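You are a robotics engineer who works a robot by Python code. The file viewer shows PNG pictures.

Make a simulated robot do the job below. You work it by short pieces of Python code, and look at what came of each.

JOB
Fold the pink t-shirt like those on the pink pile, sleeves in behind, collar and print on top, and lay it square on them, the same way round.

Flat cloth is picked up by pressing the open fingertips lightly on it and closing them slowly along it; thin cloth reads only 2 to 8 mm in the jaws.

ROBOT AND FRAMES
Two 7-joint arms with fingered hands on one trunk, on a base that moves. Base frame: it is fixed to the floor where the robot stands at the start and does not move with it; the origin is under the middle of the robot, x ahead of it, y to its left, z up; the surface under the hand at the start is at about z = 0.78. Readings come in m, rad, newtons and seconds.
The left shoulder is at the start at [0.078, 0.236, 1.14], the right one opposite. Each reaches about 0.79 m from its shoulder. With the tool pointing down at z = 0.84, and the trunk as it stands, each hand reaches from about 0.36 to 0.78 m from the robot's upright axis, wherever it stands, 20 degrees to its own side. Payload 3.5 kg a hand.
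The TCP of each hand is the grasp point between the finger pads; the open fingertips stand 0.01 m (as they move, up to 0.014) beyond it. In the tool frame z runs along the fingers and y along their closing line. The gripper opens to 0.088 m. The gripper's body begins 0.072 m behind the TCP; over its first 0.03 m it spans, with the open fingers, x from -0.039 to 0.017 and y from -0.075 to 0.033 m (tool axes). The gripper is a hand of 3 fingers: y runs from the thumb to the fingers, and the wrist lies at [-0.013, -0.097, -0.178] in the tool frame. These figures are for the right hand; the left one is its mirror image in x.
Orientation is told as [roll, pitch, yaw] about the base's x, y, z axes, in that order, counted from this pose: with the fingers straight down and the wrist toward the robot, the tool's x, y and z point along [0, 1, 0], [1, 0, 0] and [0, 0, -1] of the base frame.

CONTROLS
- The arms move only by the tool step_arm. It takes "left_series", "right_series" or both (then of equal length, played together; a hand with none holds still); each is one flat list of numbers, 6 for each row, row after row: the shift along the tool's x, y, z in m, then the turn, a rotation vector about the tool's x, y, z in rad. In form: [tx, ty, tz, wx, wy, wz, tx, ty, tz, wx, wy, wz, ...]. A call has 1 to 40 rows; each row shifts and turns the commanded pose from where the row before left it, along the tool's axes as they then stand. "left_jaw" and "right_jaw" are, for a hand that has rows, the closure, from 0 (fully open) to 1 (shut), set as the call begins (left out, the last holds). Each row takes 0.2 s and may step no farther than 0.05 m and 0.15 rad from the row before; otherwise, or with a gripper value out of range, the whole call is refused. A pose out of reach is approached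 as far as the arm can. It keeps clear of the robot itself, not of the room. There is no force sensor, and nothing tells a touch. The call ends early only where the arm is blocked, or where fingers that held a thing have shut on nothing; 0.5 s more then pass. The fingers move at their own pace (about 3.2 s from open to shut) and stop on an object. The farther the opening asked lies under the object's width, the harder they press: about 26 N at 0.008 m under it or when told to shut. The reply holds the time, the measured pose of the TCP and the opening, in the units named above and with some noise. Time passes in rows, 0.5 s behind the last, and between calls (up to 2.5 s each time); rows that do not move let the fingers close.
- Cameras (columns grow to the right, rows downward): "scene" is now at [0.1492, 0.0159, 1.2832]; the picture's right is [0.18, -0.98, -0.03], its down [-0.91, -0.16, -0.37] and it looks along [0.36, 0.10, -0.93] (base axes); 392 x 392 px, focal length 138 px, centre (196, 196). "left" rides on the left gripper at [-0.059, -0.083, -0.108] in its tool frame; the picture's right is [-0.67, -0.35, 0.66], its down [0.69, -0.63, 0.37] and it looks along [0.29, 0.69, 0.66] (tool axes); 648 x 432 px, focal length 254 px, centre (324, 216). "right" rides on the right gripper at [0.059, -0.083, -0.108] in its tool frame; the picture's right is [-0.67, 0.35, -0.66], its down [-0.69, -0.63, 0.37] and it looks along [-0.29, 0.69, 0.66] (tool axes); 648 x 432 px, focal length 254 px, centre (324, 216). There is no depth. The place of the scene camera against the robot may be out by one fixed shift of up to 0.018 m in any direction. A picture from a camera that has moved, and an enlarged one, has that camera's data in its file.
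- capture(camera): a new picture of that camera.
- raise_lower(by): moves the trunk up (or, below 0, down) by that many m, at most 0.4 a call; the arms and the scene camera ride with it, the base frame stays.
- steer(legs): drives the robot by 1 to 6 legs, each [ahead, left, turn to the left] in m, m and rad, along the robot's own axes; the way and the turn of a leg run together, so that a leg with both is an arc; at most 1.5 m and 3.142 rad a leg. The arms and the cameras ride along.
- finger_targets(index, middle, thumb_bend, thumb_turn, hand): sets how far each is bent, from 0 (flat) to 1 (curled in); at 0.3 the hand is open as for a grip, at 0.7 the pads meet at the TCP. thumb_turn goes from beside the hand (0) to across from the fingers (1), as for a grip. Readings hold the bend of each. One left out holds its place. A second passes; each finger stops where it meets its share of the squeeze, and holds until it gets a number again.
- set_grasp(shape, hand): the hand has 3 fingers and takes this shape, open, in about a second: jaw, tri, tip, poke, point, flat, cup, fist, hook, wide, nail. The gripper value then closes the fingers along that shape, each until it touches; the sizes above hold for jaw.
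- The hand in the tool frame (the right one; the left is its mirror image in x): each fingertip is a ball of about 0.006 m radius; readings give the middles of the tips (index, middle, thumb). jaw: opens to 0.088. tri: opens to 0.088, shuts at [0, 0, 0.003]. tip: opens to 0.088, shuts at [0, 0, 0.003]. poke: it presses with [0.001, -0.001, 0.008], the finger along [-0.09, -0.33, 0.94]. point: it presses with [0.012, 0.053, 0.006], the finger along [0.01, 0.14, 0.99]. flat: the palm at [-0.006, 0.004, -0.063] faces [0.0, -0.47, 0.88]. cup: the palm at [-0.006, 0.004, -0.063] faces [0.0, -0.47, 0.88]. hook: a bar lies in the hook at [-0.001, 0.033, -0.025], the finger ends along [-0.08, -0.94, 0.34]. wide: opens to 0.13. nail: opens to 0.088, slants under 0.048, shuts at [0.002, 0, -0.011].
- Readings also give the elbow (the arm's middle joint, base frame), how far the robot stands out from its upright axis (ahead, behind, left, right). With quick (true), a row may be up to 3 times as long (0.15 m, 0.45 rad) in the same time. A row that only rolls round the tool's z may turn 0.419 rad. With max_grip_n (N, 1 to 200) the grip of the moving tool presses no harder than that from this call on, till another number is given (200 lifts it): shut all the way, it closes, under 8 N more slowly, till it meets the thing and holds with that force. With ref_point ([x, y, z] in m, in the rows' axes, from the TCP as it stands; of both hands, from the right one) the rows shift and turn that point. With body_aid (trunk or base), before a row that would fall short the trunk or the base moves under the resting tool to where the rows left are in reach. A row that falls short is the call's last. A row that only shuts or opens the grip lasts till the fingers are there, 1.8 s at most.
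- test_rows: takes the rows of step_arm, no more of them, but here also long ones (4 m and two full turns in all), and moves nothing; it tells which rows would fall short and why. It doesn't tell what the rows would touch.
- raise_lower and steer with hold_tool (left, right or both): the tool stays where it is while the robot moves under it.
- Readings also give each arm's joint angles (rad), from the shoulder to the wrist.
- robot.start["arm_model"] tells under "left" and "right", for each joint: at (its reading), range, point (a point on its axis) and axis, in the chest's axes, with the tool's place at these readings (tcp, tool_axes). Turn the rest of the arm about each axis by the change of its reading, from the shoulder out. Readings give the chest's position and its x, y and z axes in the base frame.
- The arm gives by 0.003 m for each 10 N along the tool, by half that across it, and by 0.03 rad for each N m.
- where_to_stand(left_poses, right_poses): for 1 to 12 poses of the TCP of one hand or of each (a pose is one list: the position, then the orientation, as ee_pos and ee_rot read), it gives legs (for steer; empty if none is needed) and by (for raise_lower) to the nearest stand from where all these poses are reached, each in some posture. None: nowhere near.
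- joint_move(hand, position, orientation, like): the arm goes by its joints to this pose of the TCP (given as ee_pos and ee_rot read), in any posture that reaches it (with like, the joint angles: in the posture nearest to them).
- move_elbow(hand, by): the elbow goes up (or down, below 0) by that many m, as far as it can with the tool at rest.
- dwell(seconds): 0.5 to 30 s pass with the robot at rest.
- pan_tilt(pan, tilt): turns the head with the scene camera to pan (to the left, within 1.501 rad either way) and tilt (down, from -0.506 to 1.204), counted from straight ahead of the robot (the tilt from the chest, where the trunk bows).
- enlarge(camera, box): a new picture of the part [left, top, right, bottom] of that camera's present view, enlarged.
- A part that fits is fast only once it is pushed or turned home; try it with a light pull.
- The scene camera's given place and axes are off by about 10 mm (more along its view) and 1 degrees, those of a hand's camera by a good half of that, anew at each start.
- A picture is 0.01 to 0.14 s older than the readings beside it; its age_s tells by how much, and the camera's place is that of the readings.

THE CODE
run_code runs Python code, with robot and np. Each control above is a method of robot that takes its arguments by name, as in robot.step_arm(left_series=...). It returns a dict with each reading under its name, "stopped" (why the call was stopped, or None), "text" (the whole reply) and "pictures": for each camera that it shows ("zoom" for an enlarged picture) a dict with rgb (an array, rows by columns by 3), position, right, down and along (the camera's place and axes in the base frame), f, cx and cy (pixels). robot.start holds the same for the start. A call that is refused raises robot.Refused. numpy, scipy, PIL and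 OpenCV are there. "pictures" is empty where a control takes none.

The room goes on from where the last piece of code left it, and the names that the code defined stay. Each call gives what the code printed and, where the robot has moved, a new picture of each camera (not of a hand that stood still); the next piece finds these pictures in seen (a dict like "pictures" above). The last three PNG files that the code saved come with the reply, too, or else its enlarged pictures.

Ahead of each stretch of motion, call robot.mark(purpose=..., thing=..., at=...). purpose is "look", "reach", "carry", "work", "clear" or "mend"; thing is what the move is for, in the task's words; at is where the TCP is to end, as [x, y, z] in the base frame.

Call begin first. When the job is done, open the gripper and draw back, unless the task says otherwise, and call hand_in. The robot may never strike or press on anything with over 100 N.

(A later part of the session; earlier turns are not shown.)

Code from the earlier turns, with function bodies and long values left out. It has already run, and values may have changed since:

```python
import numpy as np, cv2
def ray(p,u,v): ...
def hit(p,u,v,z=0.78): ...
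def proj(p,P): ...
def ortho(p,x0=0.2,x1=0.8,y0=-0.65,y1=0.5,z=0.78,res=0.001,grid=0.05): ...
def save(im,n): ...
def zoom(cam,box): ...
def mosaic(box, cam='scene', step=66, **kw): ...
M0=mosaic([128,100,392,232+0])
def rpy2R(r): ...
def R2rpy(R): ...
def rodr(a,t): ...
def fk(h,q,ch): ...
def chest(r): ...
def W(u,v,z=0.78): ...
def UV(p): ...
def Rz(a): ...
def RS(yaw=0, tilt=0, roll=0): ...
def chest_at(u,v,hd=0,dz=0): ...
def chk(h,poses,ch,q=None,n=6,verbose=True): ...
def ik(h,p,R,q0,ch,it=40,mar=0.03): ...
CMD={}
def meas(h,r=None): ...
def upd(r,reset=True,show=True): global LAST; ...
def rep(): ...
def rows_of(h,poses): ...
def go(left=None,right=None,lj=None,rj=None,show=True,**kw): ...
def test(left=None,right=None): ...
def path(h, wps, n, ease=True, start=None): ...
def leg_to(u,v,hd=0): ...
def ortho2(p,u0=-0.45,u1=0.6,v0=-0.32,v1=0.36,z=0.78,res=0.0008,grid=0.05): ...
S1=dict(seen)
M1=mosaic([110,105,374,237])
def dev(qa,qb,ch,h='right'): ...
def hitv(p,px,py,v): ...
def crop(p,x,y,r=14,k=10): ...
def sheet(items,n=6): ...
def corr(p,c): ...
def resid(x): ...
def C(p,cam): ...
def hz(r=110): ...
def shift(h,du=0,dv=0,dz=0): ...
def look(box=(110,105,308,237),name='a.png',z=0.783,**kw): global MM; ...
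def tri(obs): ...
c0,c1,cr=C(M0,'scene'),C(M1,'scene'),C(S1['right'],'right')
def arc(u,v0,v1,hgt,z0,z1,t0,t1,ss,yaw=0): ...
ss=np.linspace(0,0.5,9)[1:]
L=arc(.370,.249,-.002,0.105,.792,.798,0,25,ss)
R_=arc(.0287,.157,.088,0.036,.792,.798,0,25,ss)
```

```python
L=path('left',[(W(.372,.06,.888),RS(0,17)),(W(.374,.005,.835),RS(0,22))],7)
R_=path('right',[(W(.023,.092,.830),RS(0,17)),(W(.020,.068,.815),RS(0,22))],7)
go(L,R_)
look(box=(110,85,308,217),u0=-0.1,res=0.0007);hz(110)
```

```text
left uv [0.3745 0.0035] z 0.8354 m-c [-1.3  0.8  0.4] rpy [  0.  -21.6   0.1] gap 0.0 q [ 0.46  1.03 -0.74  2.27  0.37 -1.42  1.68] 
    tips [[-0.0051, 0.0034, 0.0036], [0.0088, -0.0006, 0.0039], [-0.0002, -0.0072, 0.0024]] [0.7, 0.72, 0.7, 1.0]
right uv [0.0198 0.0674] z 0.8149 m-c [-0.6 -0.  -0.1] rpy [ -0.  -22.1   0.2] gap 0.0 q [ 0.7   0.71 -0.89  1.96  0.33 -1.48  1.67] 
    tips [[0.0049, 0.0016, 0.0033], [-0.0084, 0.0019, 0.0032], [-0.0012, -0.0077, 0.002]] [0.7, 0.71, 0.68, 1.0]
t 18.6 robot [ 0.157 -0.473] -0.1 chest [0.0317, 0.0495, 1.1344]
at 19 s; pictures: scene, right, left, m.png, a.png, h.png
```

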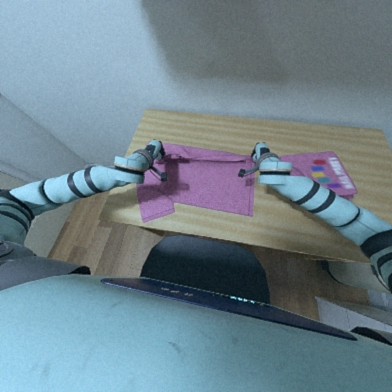

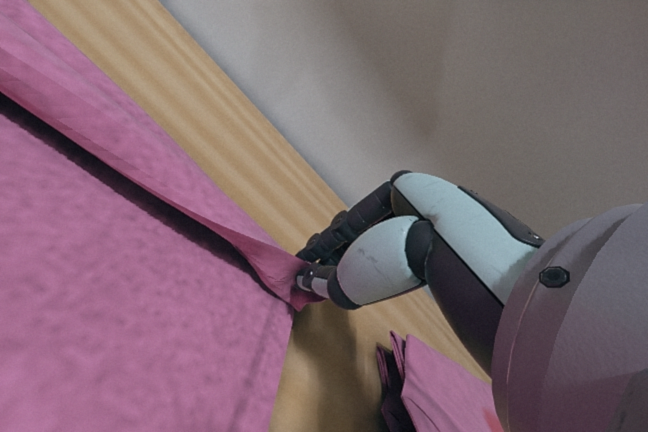

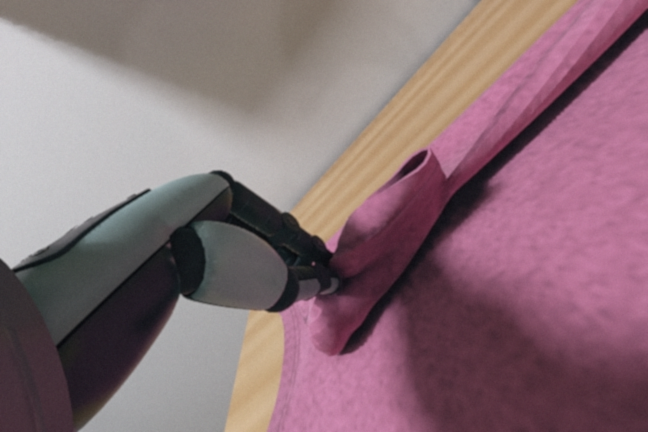

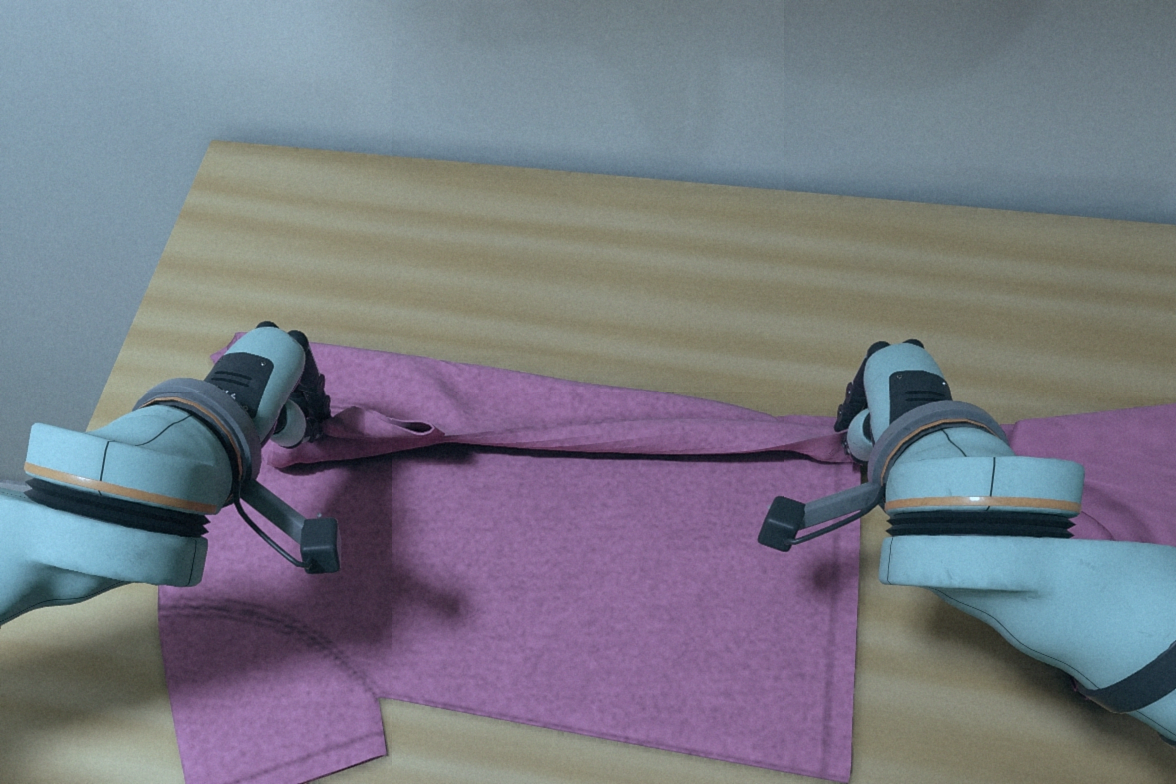

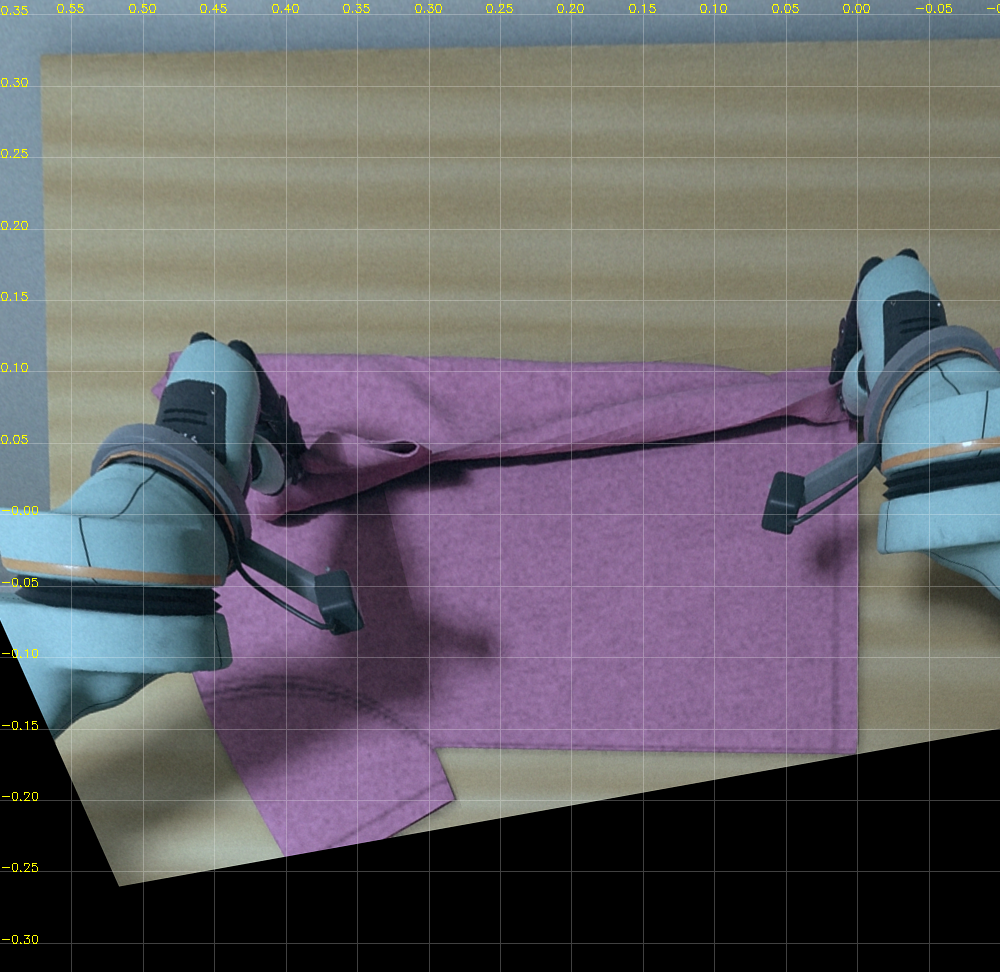

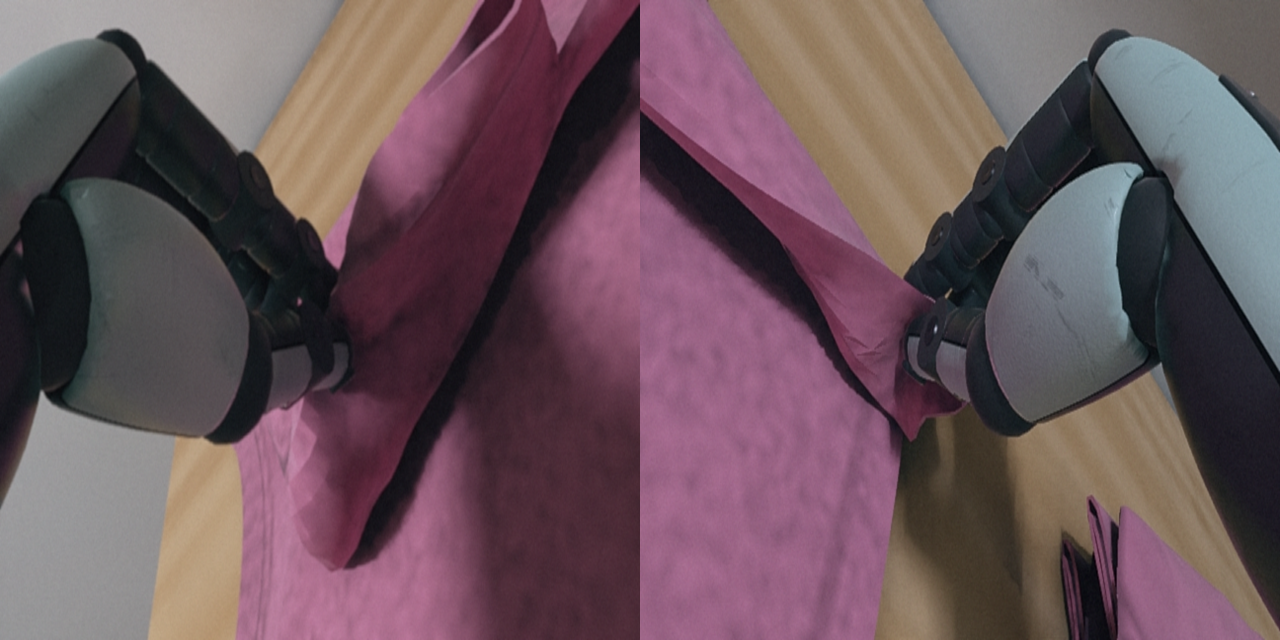

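```python
L=path('left',[(W(.374,.012,.803),RS(0,25))],4)
R_=path('right',[(W(.021,.090,.801),RS(0,25))],4)
go(L,R_)
look(box=(110,105,308,237),u0=-0.1,res=0.0007,z=0.787);hz(110)
```

```text
left uv [0.3747 0.0111] z 0.803 m-c [-0.7  0.9  0. ] rpy [ -0.  -24.9   0.1] gap 0.0 q [ 0.42  0.98 -0.81  2.17  0.15 -1.29  1.72] 
    tips [[-0.0051, 0.0034, 0.0036], [0.0088, -0.0006, 0.0039], [-0.0002, -0.0072, 0.0024]] [0.7, 0.72, 0.7, 1.0]
right uv [0.0203 0.089 ] z 0.8002 m-c [-1.2 -0.4 -0.8] rpy [  0.  -25.    0.2] gap 0.0 q [ 0.71  0.69 -0.92  1.85  0.21 -1.36  1.68] 
    tips [[0.0049, 0.0016, 0.0033], [-0.0084, 0.0019, 0.0032], [-0.0012, -0.0077, 0.002]] [0.7, 0.71, 0.68, 1.0]
t 21.0 robot [ 0.157 -0.473] -0.1 chest [0.031, 0.0498, 1.135]
at 22 s; pictures: scene, right, left, m.png, a.png, h.png
```

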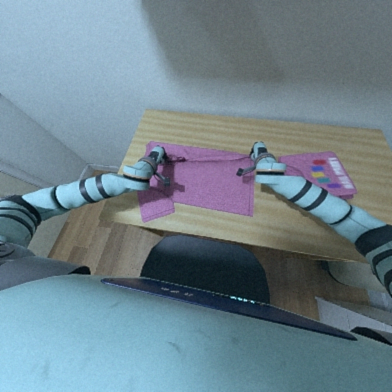

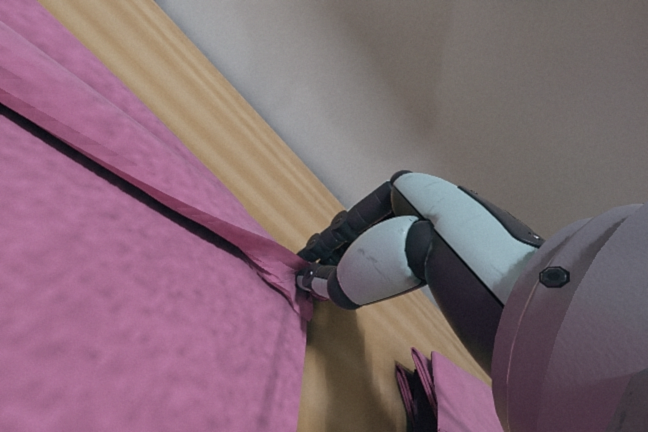

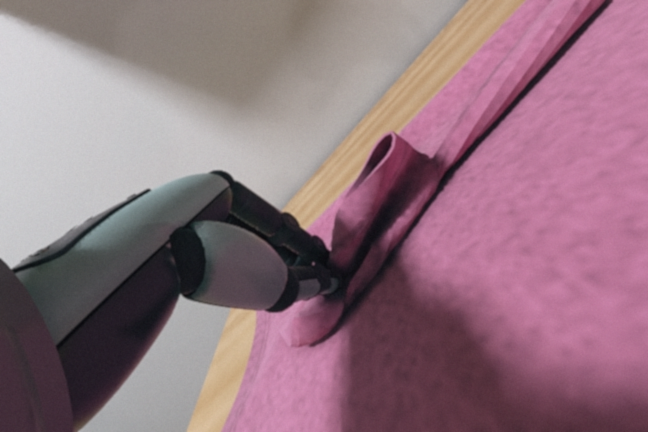

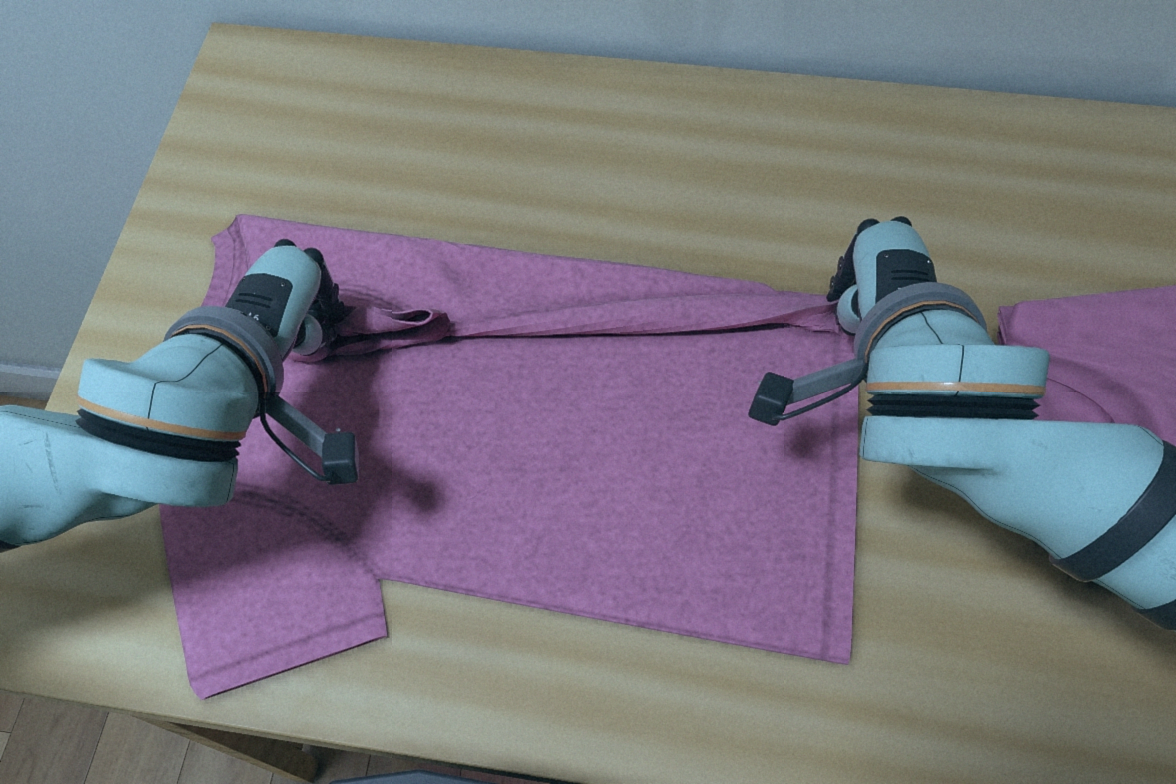

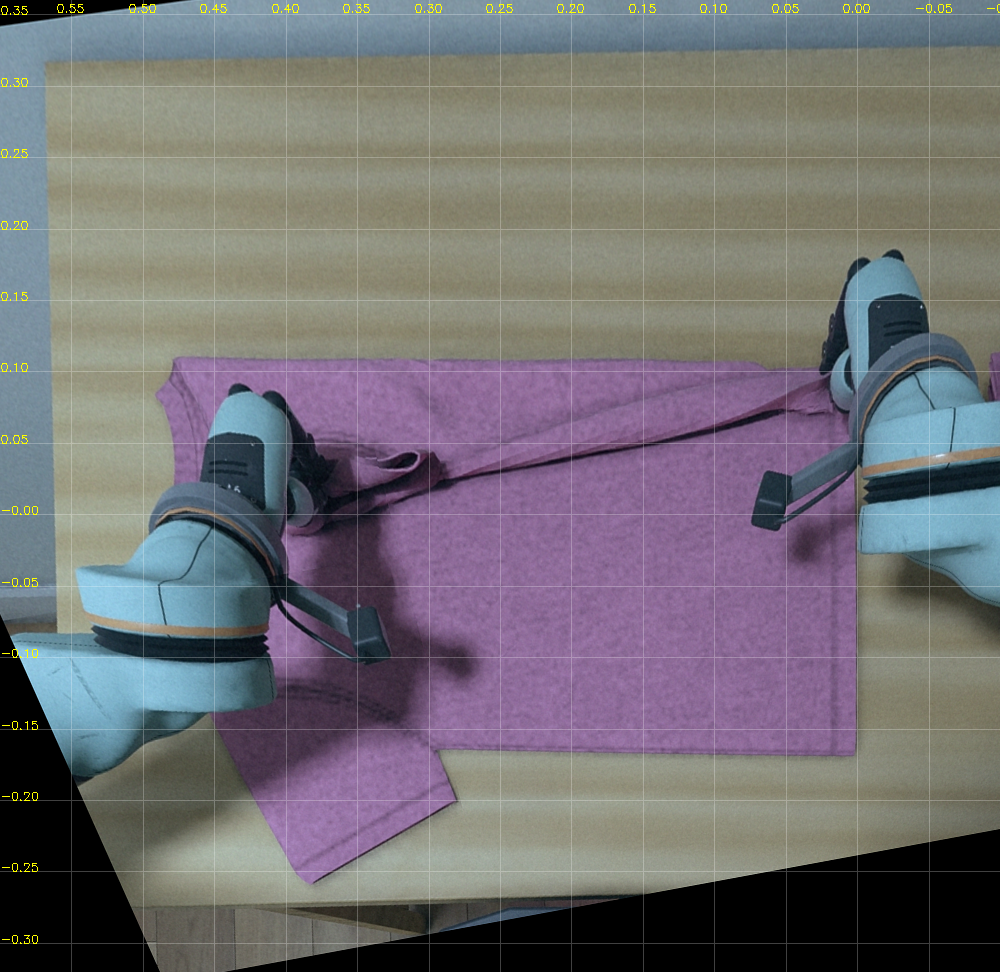

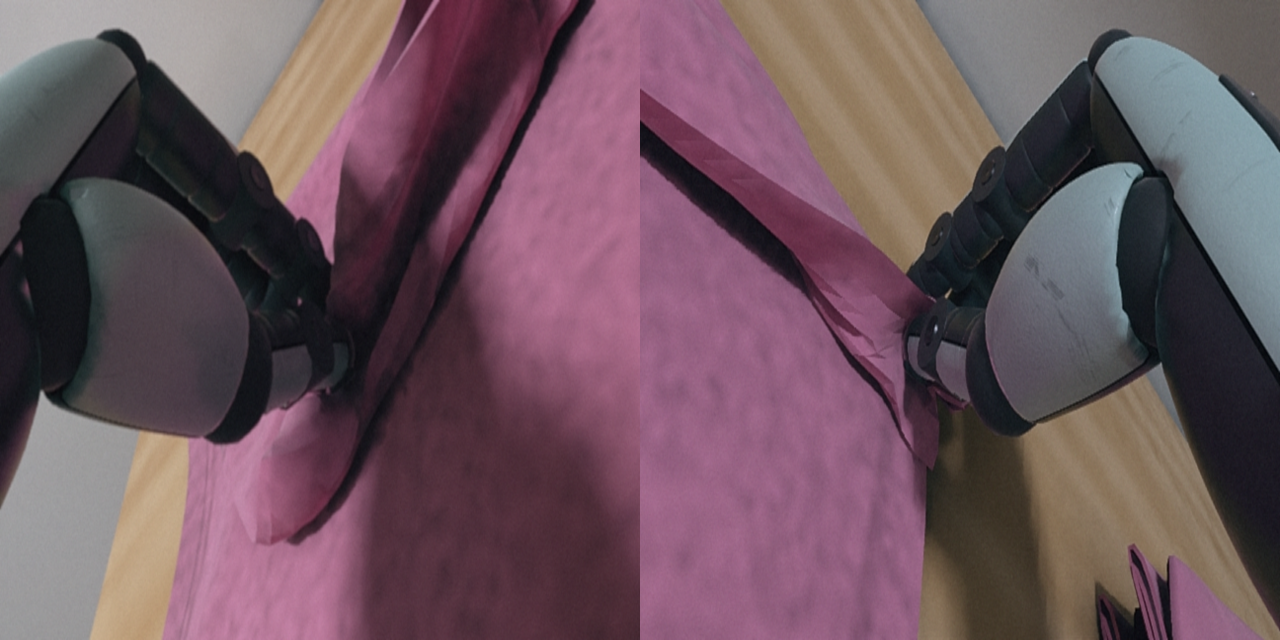

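```python
L=path('left',[(W(.374,-.018,.801),RS(0,5))],5,ease=False)
R_=path('right',[(W(.024,.060,.799),RS(0,5))],5,ease=False)
robot.mark(purpose='work',thing='smooth the far flap of the pink t-shirt',at=list(L[-1][0]))
go(L,R_,lj=0.65,rj=0.65)
look(box=(110,105,308,237),u0=-0.1,res=0.0007,z=0.787);hz(110)
```

```text
left uv [ 0.3746 -0.0188] z 0.8007 m-c [-0.6  0.8 -0.3] rpy [ 0.1 -5.   0.1] gap 0.03 q [ 0.53  1.03 -0.77  2.21  0.74 -1.51  1.62] 
    tips [[-0.0054, 0.0204, 0.0044], [0.0096, 0.0205, 0.0039], [-0.0002, -0.0214, 0.0032]] [0.56, 0.56, 0.57, 1.0]
right uv [0.0233 0.0597] z 0.7988 m-c [-0.5 -0.6 -0.2] rpy [-0.  -5.1  0.2] gap 0.0323 q [ 0.79  0.69 -0.84  1.87  0.76 -1.61  1.58] 
    tips [[0.0051, 0.022, 0.0031], [-0.0093, 0.0217, 0.0024], [-0.0002, -0.0225, 0.0019]] [0.56, 0.56, 0.55, 1.0]
t 23.0 robot [ 0.157 -0.473] -0.1 chest [0.0317, 0.0496, 1.1348]
at 23 s; pictures: scene, right, left, m.png, a.png, h.png
```

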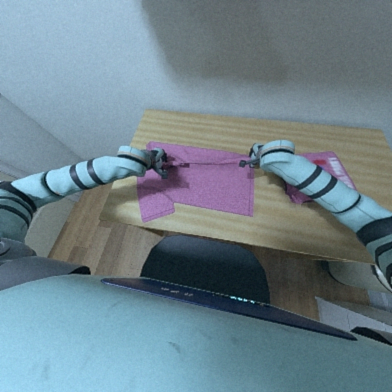

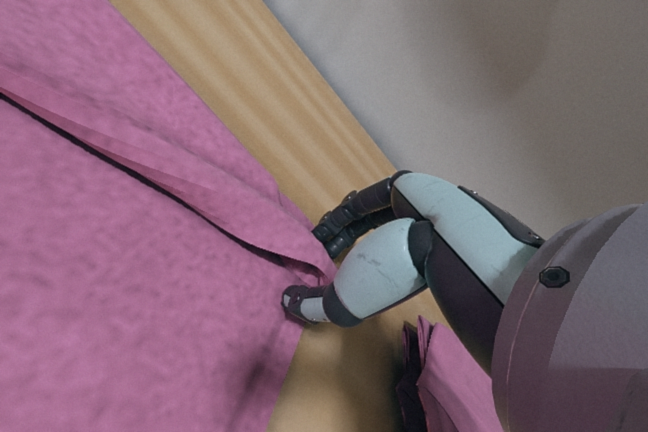

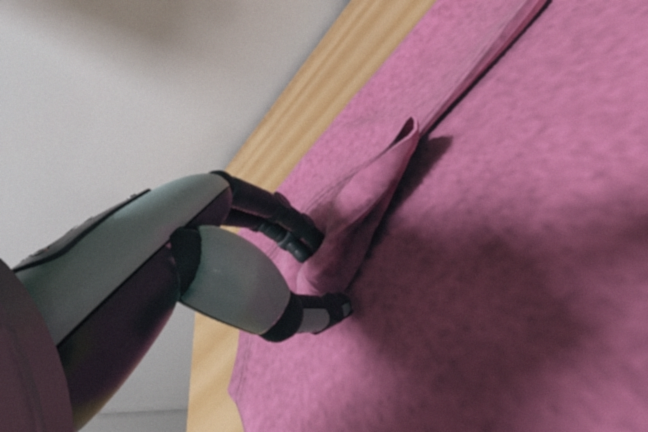

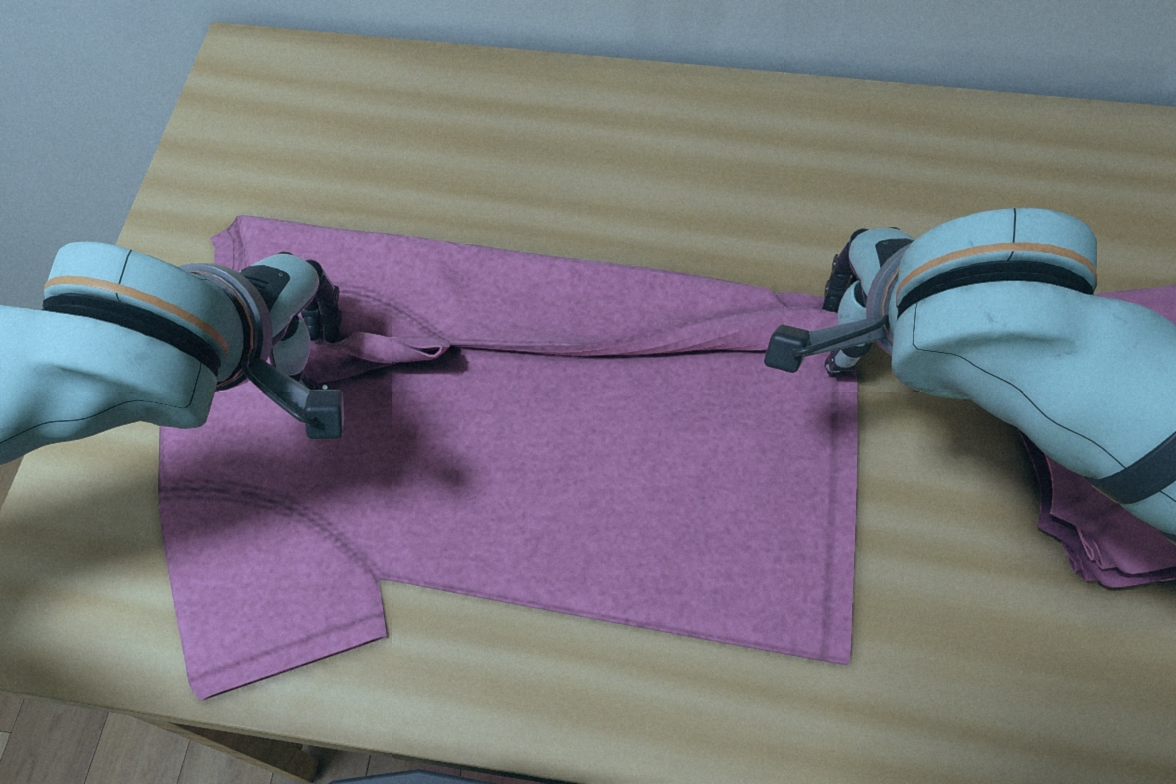

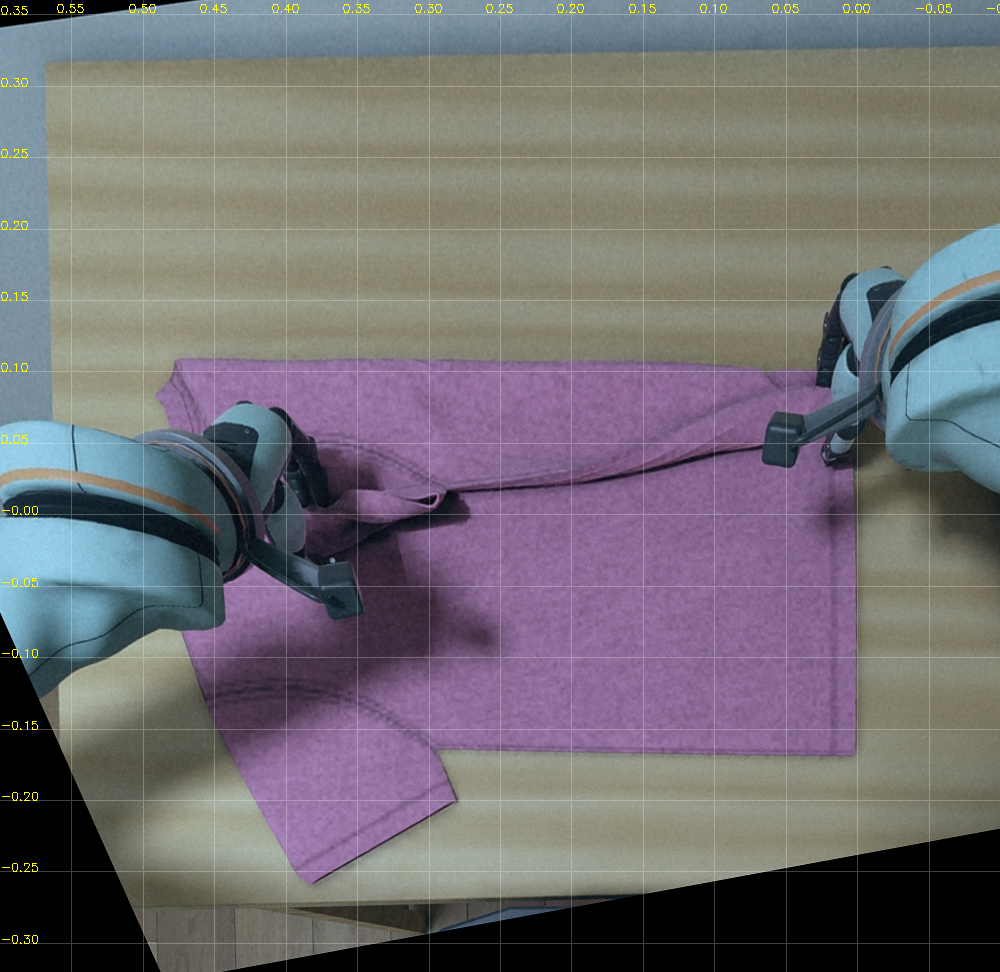

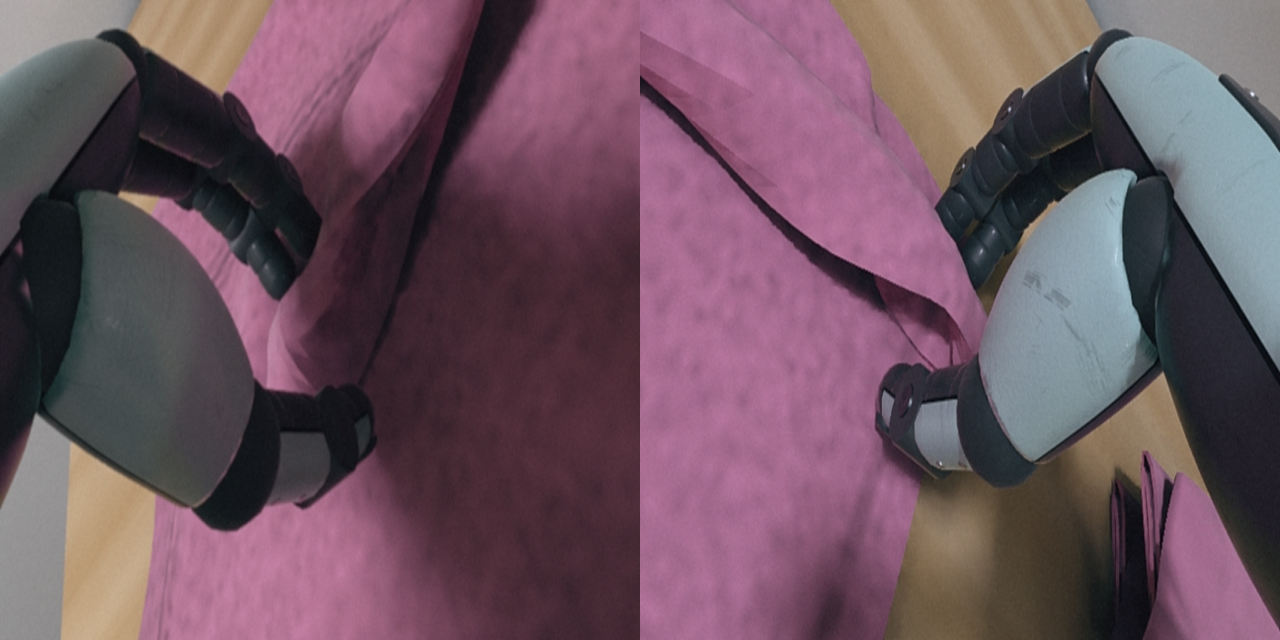

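```python
L=path('left',[(W(.374,-.045,.802),RS(0,0)),(W(.374,-.068,.806),RS(0,-4)),(W(.385,-.075,.86),RS(0,-8))],9,ease=False)
R_=path('right',[(W(.024,.02,.800),RS(0,0)),(W(.024,-.008,.803),RS(0,0)),(W(.02,-.02,.86),RS(0,0))],9,ease=False)
test(L,R_)
go(L,R_)
look(box=(110,105,308,237),u0=-0.1,res=0.0007,z=0.787)
```

```text
every row is in reach
left fingertips at the last pose, as now bent (base frame): [[0.469, 0.182, 0.853], [0.472, 0.196, 0.853], [0.429, 0.197, 0.86]]
right fingertips at the last pose, as now bent (base frame): [[0.445, -0.178, 0.857], [0.442, -0.191, 0.857], [0.401, -0.173, 0.858]]
left uv [ 0.3856 -0.0753] z 0.8603 m-c [-0.2  0.6  0.3] rpy [0.  7.9 0.1] gap 0.03 q [ 0.64  1.22 -0.69  2.4   1.29 -1.75  1.75] 
    tips [[-0.0054, 0.0204, 0.0044], [0.0096, 0.0205, 0.0039], [-0.0002, -0.0214, 0.0032]] [0.56, 0.56, 0.57, 1.0]
right uv [ 0.0192 -0.0209] z 0.8598 m-c [-1.1 -0.6 -0.2] rpy [0.  0.1 0.2] gap 0.0322 q [ 0.75  0.74 -0.74  2.23  1.12 -2.08  1.83] 
    tips [[0.0051, 0.022, 0.0031], [-0.0093, 0.0217, 0.0024], [-0.0002, -0.0225, 0.0019]] [0.56, 0.56, 0.55, 1.0]
t 25.5 robot [ 0.157 -0.473] -0.1 chest [0.0315, 0.0497, 1.1348]
at 25 s; pictures: scene, right, left, m.png, a.png
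```

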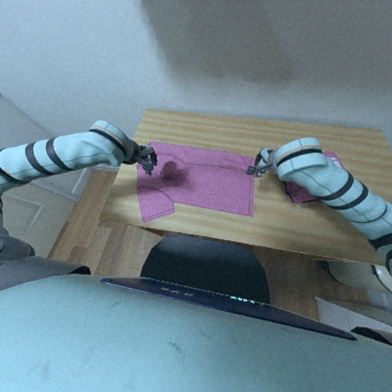

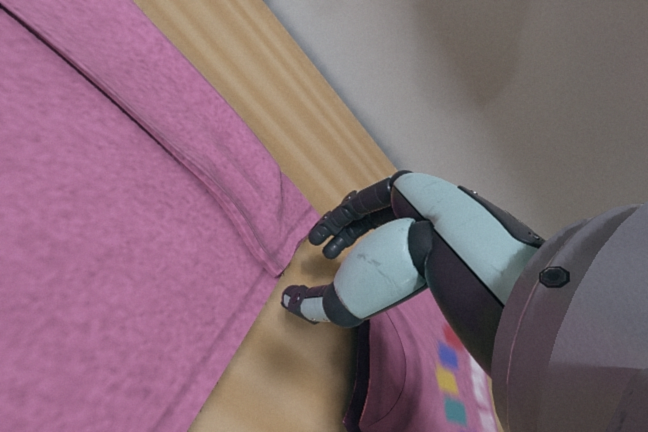

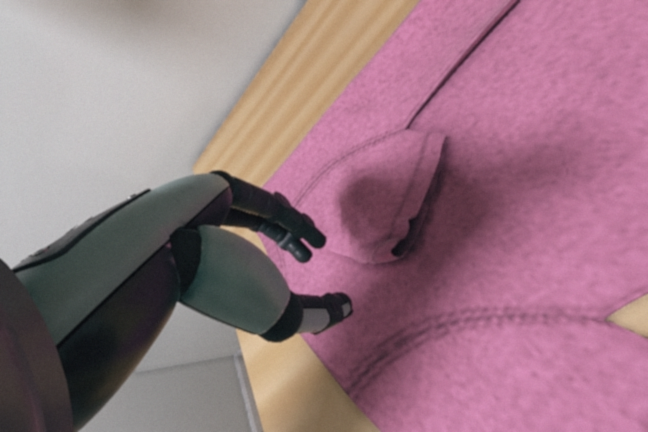

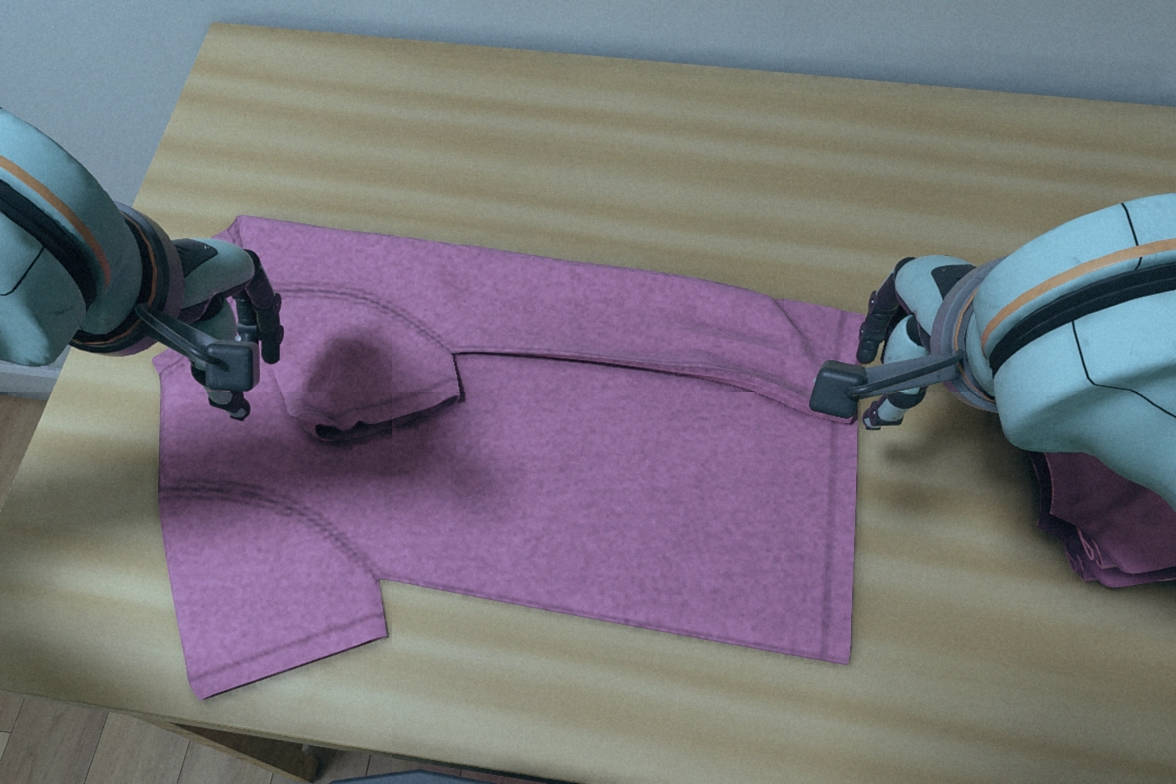

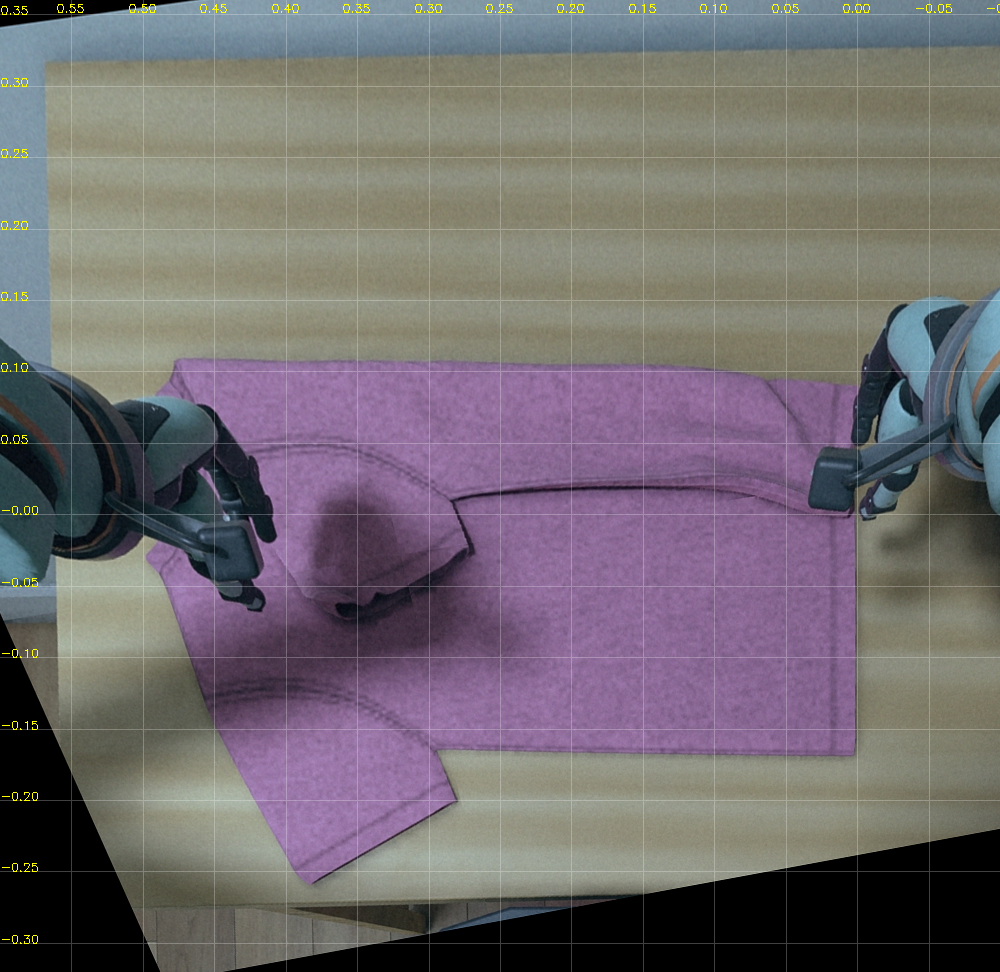

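```python
robot.mark(purpose='reach',thing='near sleeve and near hem corner of the pink t-shirt',at=list(W(.376,-.222,.79)))
upd(robot.steer(legs=[[-0.135,0,0]]))
look(box=(110,85,308,217),u0=-0.1,res=0.0007,z=0.783)
a=ortho2(C(seen['left'],'left'),u0=0.25,u1=0.5,v0=-0.3,v1=-0.05,z=0.783,res=0.0004) if False else None
```

```text
left uv [ 0.3853 -0.2091] z 0.8598 m-c [0. 0. 0.] rpy [0.  8.  0.1] gap 0.03 q [ 0.64  1.22 -0.69  2.4   1.29 -1.75  1.74] 
    tips [[-0.0054, 0.0204, 0.0044], [0.0096, 0.0205, 0.0039], [-0.0002, -0.0214, 0.0032]] [0.56, 0.56, 0.57, 1.0]
right uv [ 0.0189 -0.1547] z 0.8592 m-c [0. 0. 0.] rpy [0.  0.1 0.2] gap 0.0322 q [ 0.75  0.74 -0.74  2.22  1.12 -2.08  1.83] 
    tips [[0.0051, 0.022, 0.0031], [-0.0093, 0.0217, 0.0024], [-0.0002, -0.0225, 0.0019]] [0.56, 0.56, 0.55, 1.0]
t 27.4 robot [ 0.156 -0.609] -0.1 chest [-0.0996, 0.0798, 1.1348]
at 27 s; pictures: scene, right, left, m.png, a.png
```

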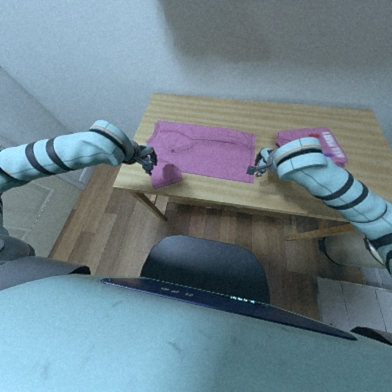

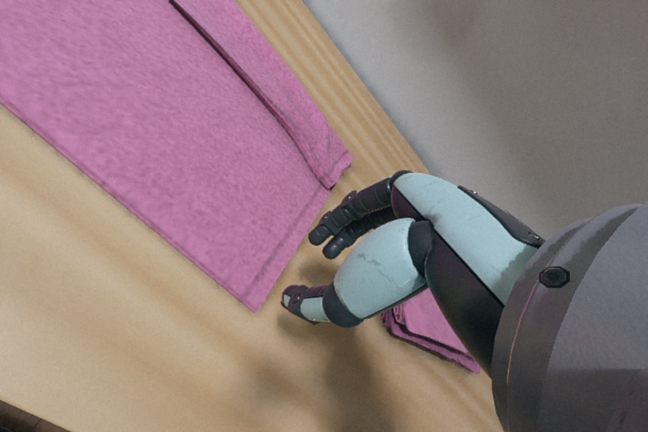

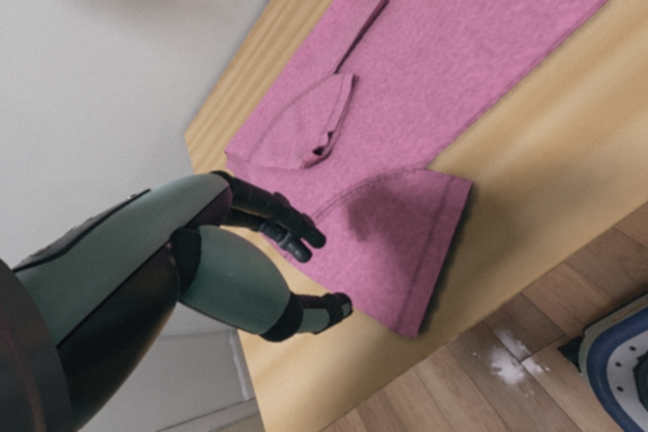

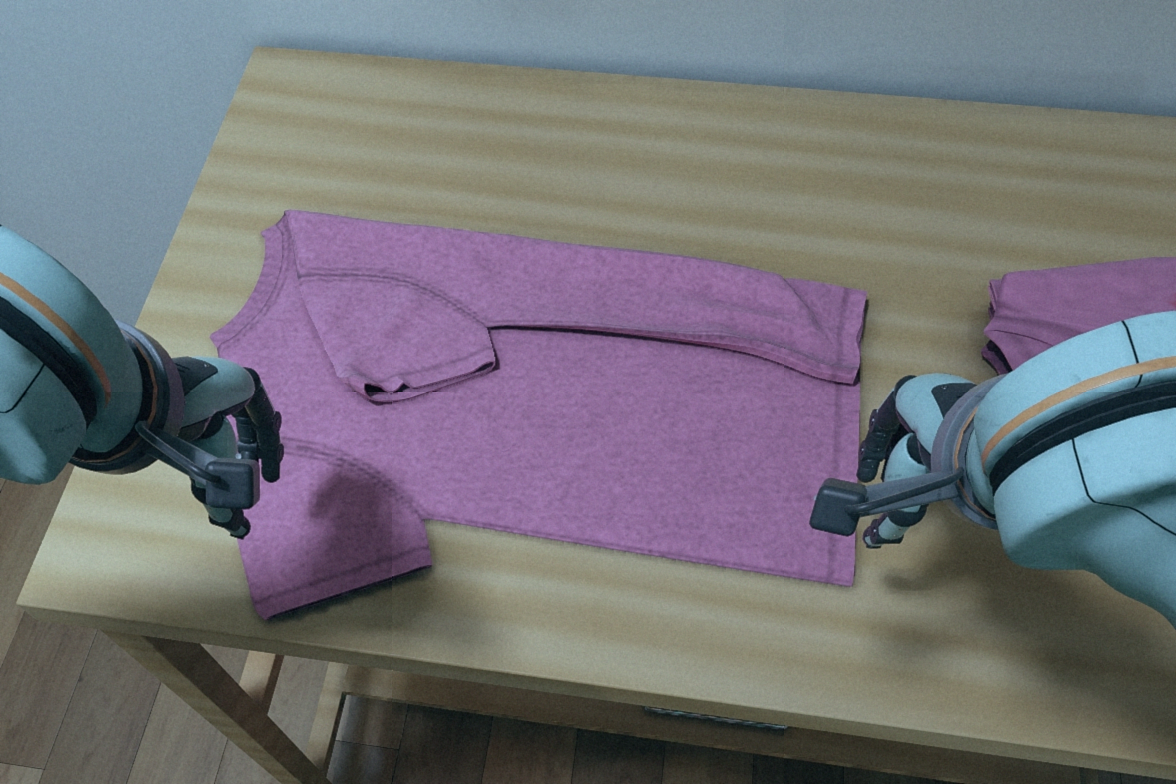

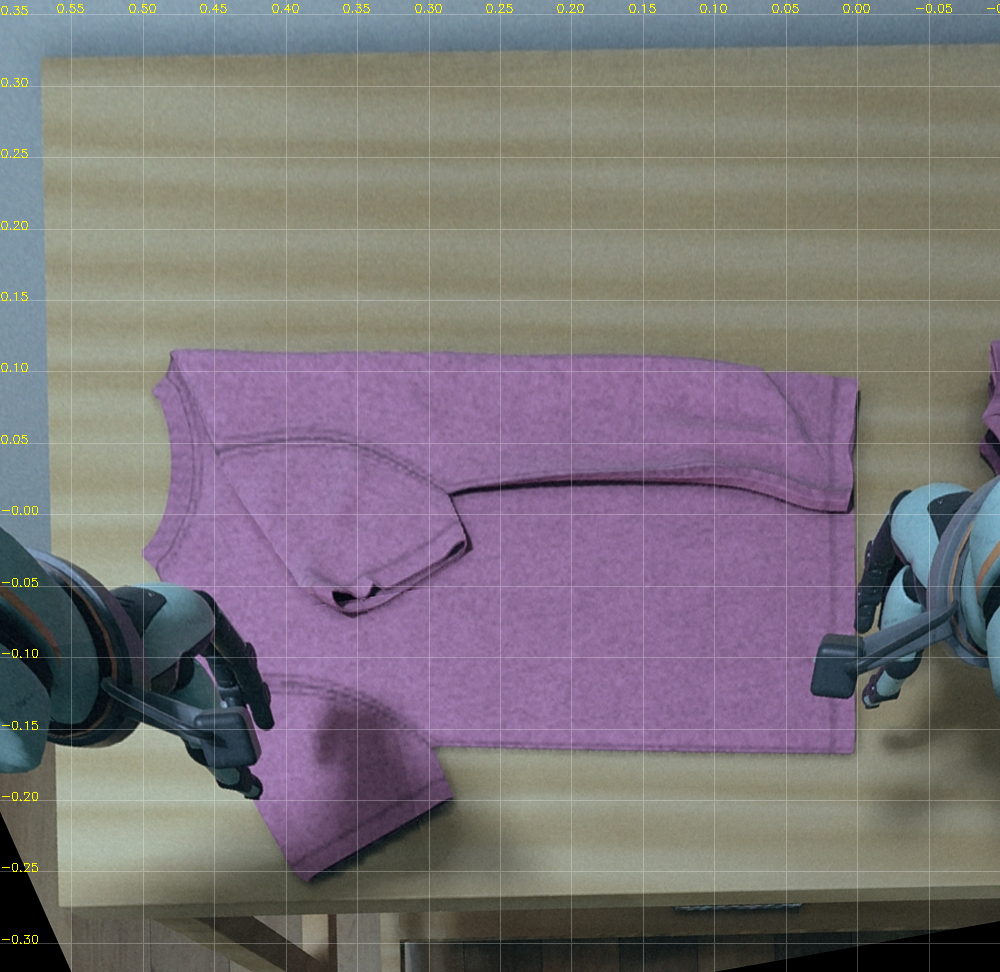

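```python
S4=dict(seen)
cl,cr=C(S4['left'],'left'),C(S4['right'],'right')
for n,p,x,y in (('hemN',cr,254.5,311),('hemFfold',cr,351,155),('hemFedge',cr,331,189),('cuffNtop',cl,414,337),('cuffNlow',cl,472,182),('pitN',cl,428,168)):print(n,UV(hit(p,x,y,0.784)).round(4))
L=[(W(.378,-.221,.789),RS())]+arc(.378,-.221,.04,0.11,.792,.805,0,-22,np.linspace(0,1,7)[1:])+[(W(.378,.115,.806),RS(0,0)),(W(.378,.12,.85),RS(0,5))]
R_=[(W(.027,-.139,.789),RS())]+arc(.027,-.139,-.06,0.04,.792,.80,0,-22,np.linspace(0,1,7)[1:])+[(W(.027,.03,.803),RS(0,0)),(W(.027,.04,.85),RS(0,0))]
test(L,R_)
```

```text
hemN [ 0.0074 -0.1678]
hemFfold [0.0072 0.097 ]
hemFedge [0.0061 0.0054]
cuffNtop [ 0.3876 -0.256 ]
cuffNlow [ 0.2859 -0.1991]
pitN [ 0.2974 -0.1666]
every row is in reach
left fingertips at the last pose, as now bent (base frame): [[0.659, 0.131, 0.849], [0.662, 0.145, 0.849], [0.618, 0.146, 0.846]]
right fingertips at the last pose, as now bent (base frame): [[0.506, -0.183, 0.848], [0.503, -0.197, 0.848], [0.462, -0.178, 0.849]]
at 27 s; pictures: scene
```

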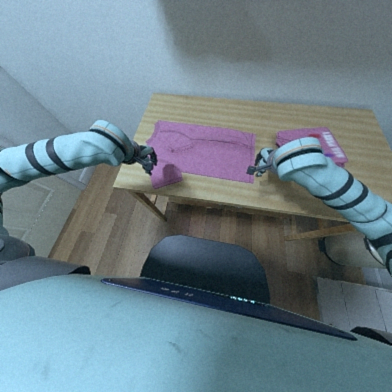

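```python
L=path('left',[(W(.379,-.2205,.81),RS()),(W(.379,-.2205,.789),RS())],6)
R_=path('right',[(W(.026,-.1395,.81),RS()),(W(.026,-.1395,.789),RS())],6)
go(L,R_,lj=0.6,rj=0.6)
robot.mark(purpose='work',thing='pinch near sleeve and near hem corner of the pink t-shirt',at=list(CMD['left'][0]))
go([CMD['left']]*6,[CMD['right']]*6,lj=1.0,rj=1.0,max_grip_n=14)
look(box=(110,85,308,217),u0=-0.1,res=0.0007,z=0.785);hz(90)
```

```text
left uv [ 0.3786 -0.2208] z 0.7915 m-c [-0.4 -0.4  2.5] rpy [ 0.1 -0.3 -0.1] gap 0.0344 q [ 0.42  1.11 -0.79  2.38  0.76 -1.59  1.72] 
    tips [[-0.0051, 0.0232, 0.0022], [0.0091, 0.0226, 0.0028], [0.0002, -0.0241, 0.0018]] [0.54, 0.54, 0.55, 1.0]
right uv [ 0.0258 -0.14  ] z 0.791 m-c [-0.5 -0.1  2. ] rpy [-0.1 -0.2  0.2] gap 0.0358 q [ 0.69  0.7  -0.84  2.05  0.84 -1.8   1.69] 
    tips [[0.0052, 0.024, 0.0029], [-0.0092, 0.0238, 0.0023], [0.0002, -0.024, 0.002]] [0.54, 0.54, 0.54, 1.0]
t 29.0 robot [ 0.156 -0.609] -0.1 chest [-0.1009, 0.08, 1.1351]
left uv [ 0.3785 -0.221 ] z 0.792 m-c [-0.6 -0.4  3. ] rpy [-0.  -0.1 -0.1] gap 0.0 q [ 0.42  1.11 -0.79  2.38  0.77 -1.59  1.72] 
    tips [[-0.0051, 0.0021, 0.003], [0.0087, 0.0017, 0.0027], [0.0015, -0.0092, 0.0025]] [0.7, 0.71, 0.7, 1.0]
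right uv [ 0.0261 -0.1398] z 0.7918 m-c [-0.2  0.2  2.8] rpy [ 0.  -0.1  0.2] gap 0.0 q [ 0.69  0.7  -0.84  2.05  0.84 -1.8   1.69] 
    tips [[0.0062, 0.0034, 0.005], [-0.0083, 0.0042, 0.0042], [0.0, -0.008, 0.0034]] [0.69, 0.7, 0.7, 1.0]
t 32.5 robot [ 0.156 -0.609] -0.1 chest [-0.1012, 0.0802, 1.1349]
at 33 s; pictures: scene, right, left, m.png, a.png, h.png
```

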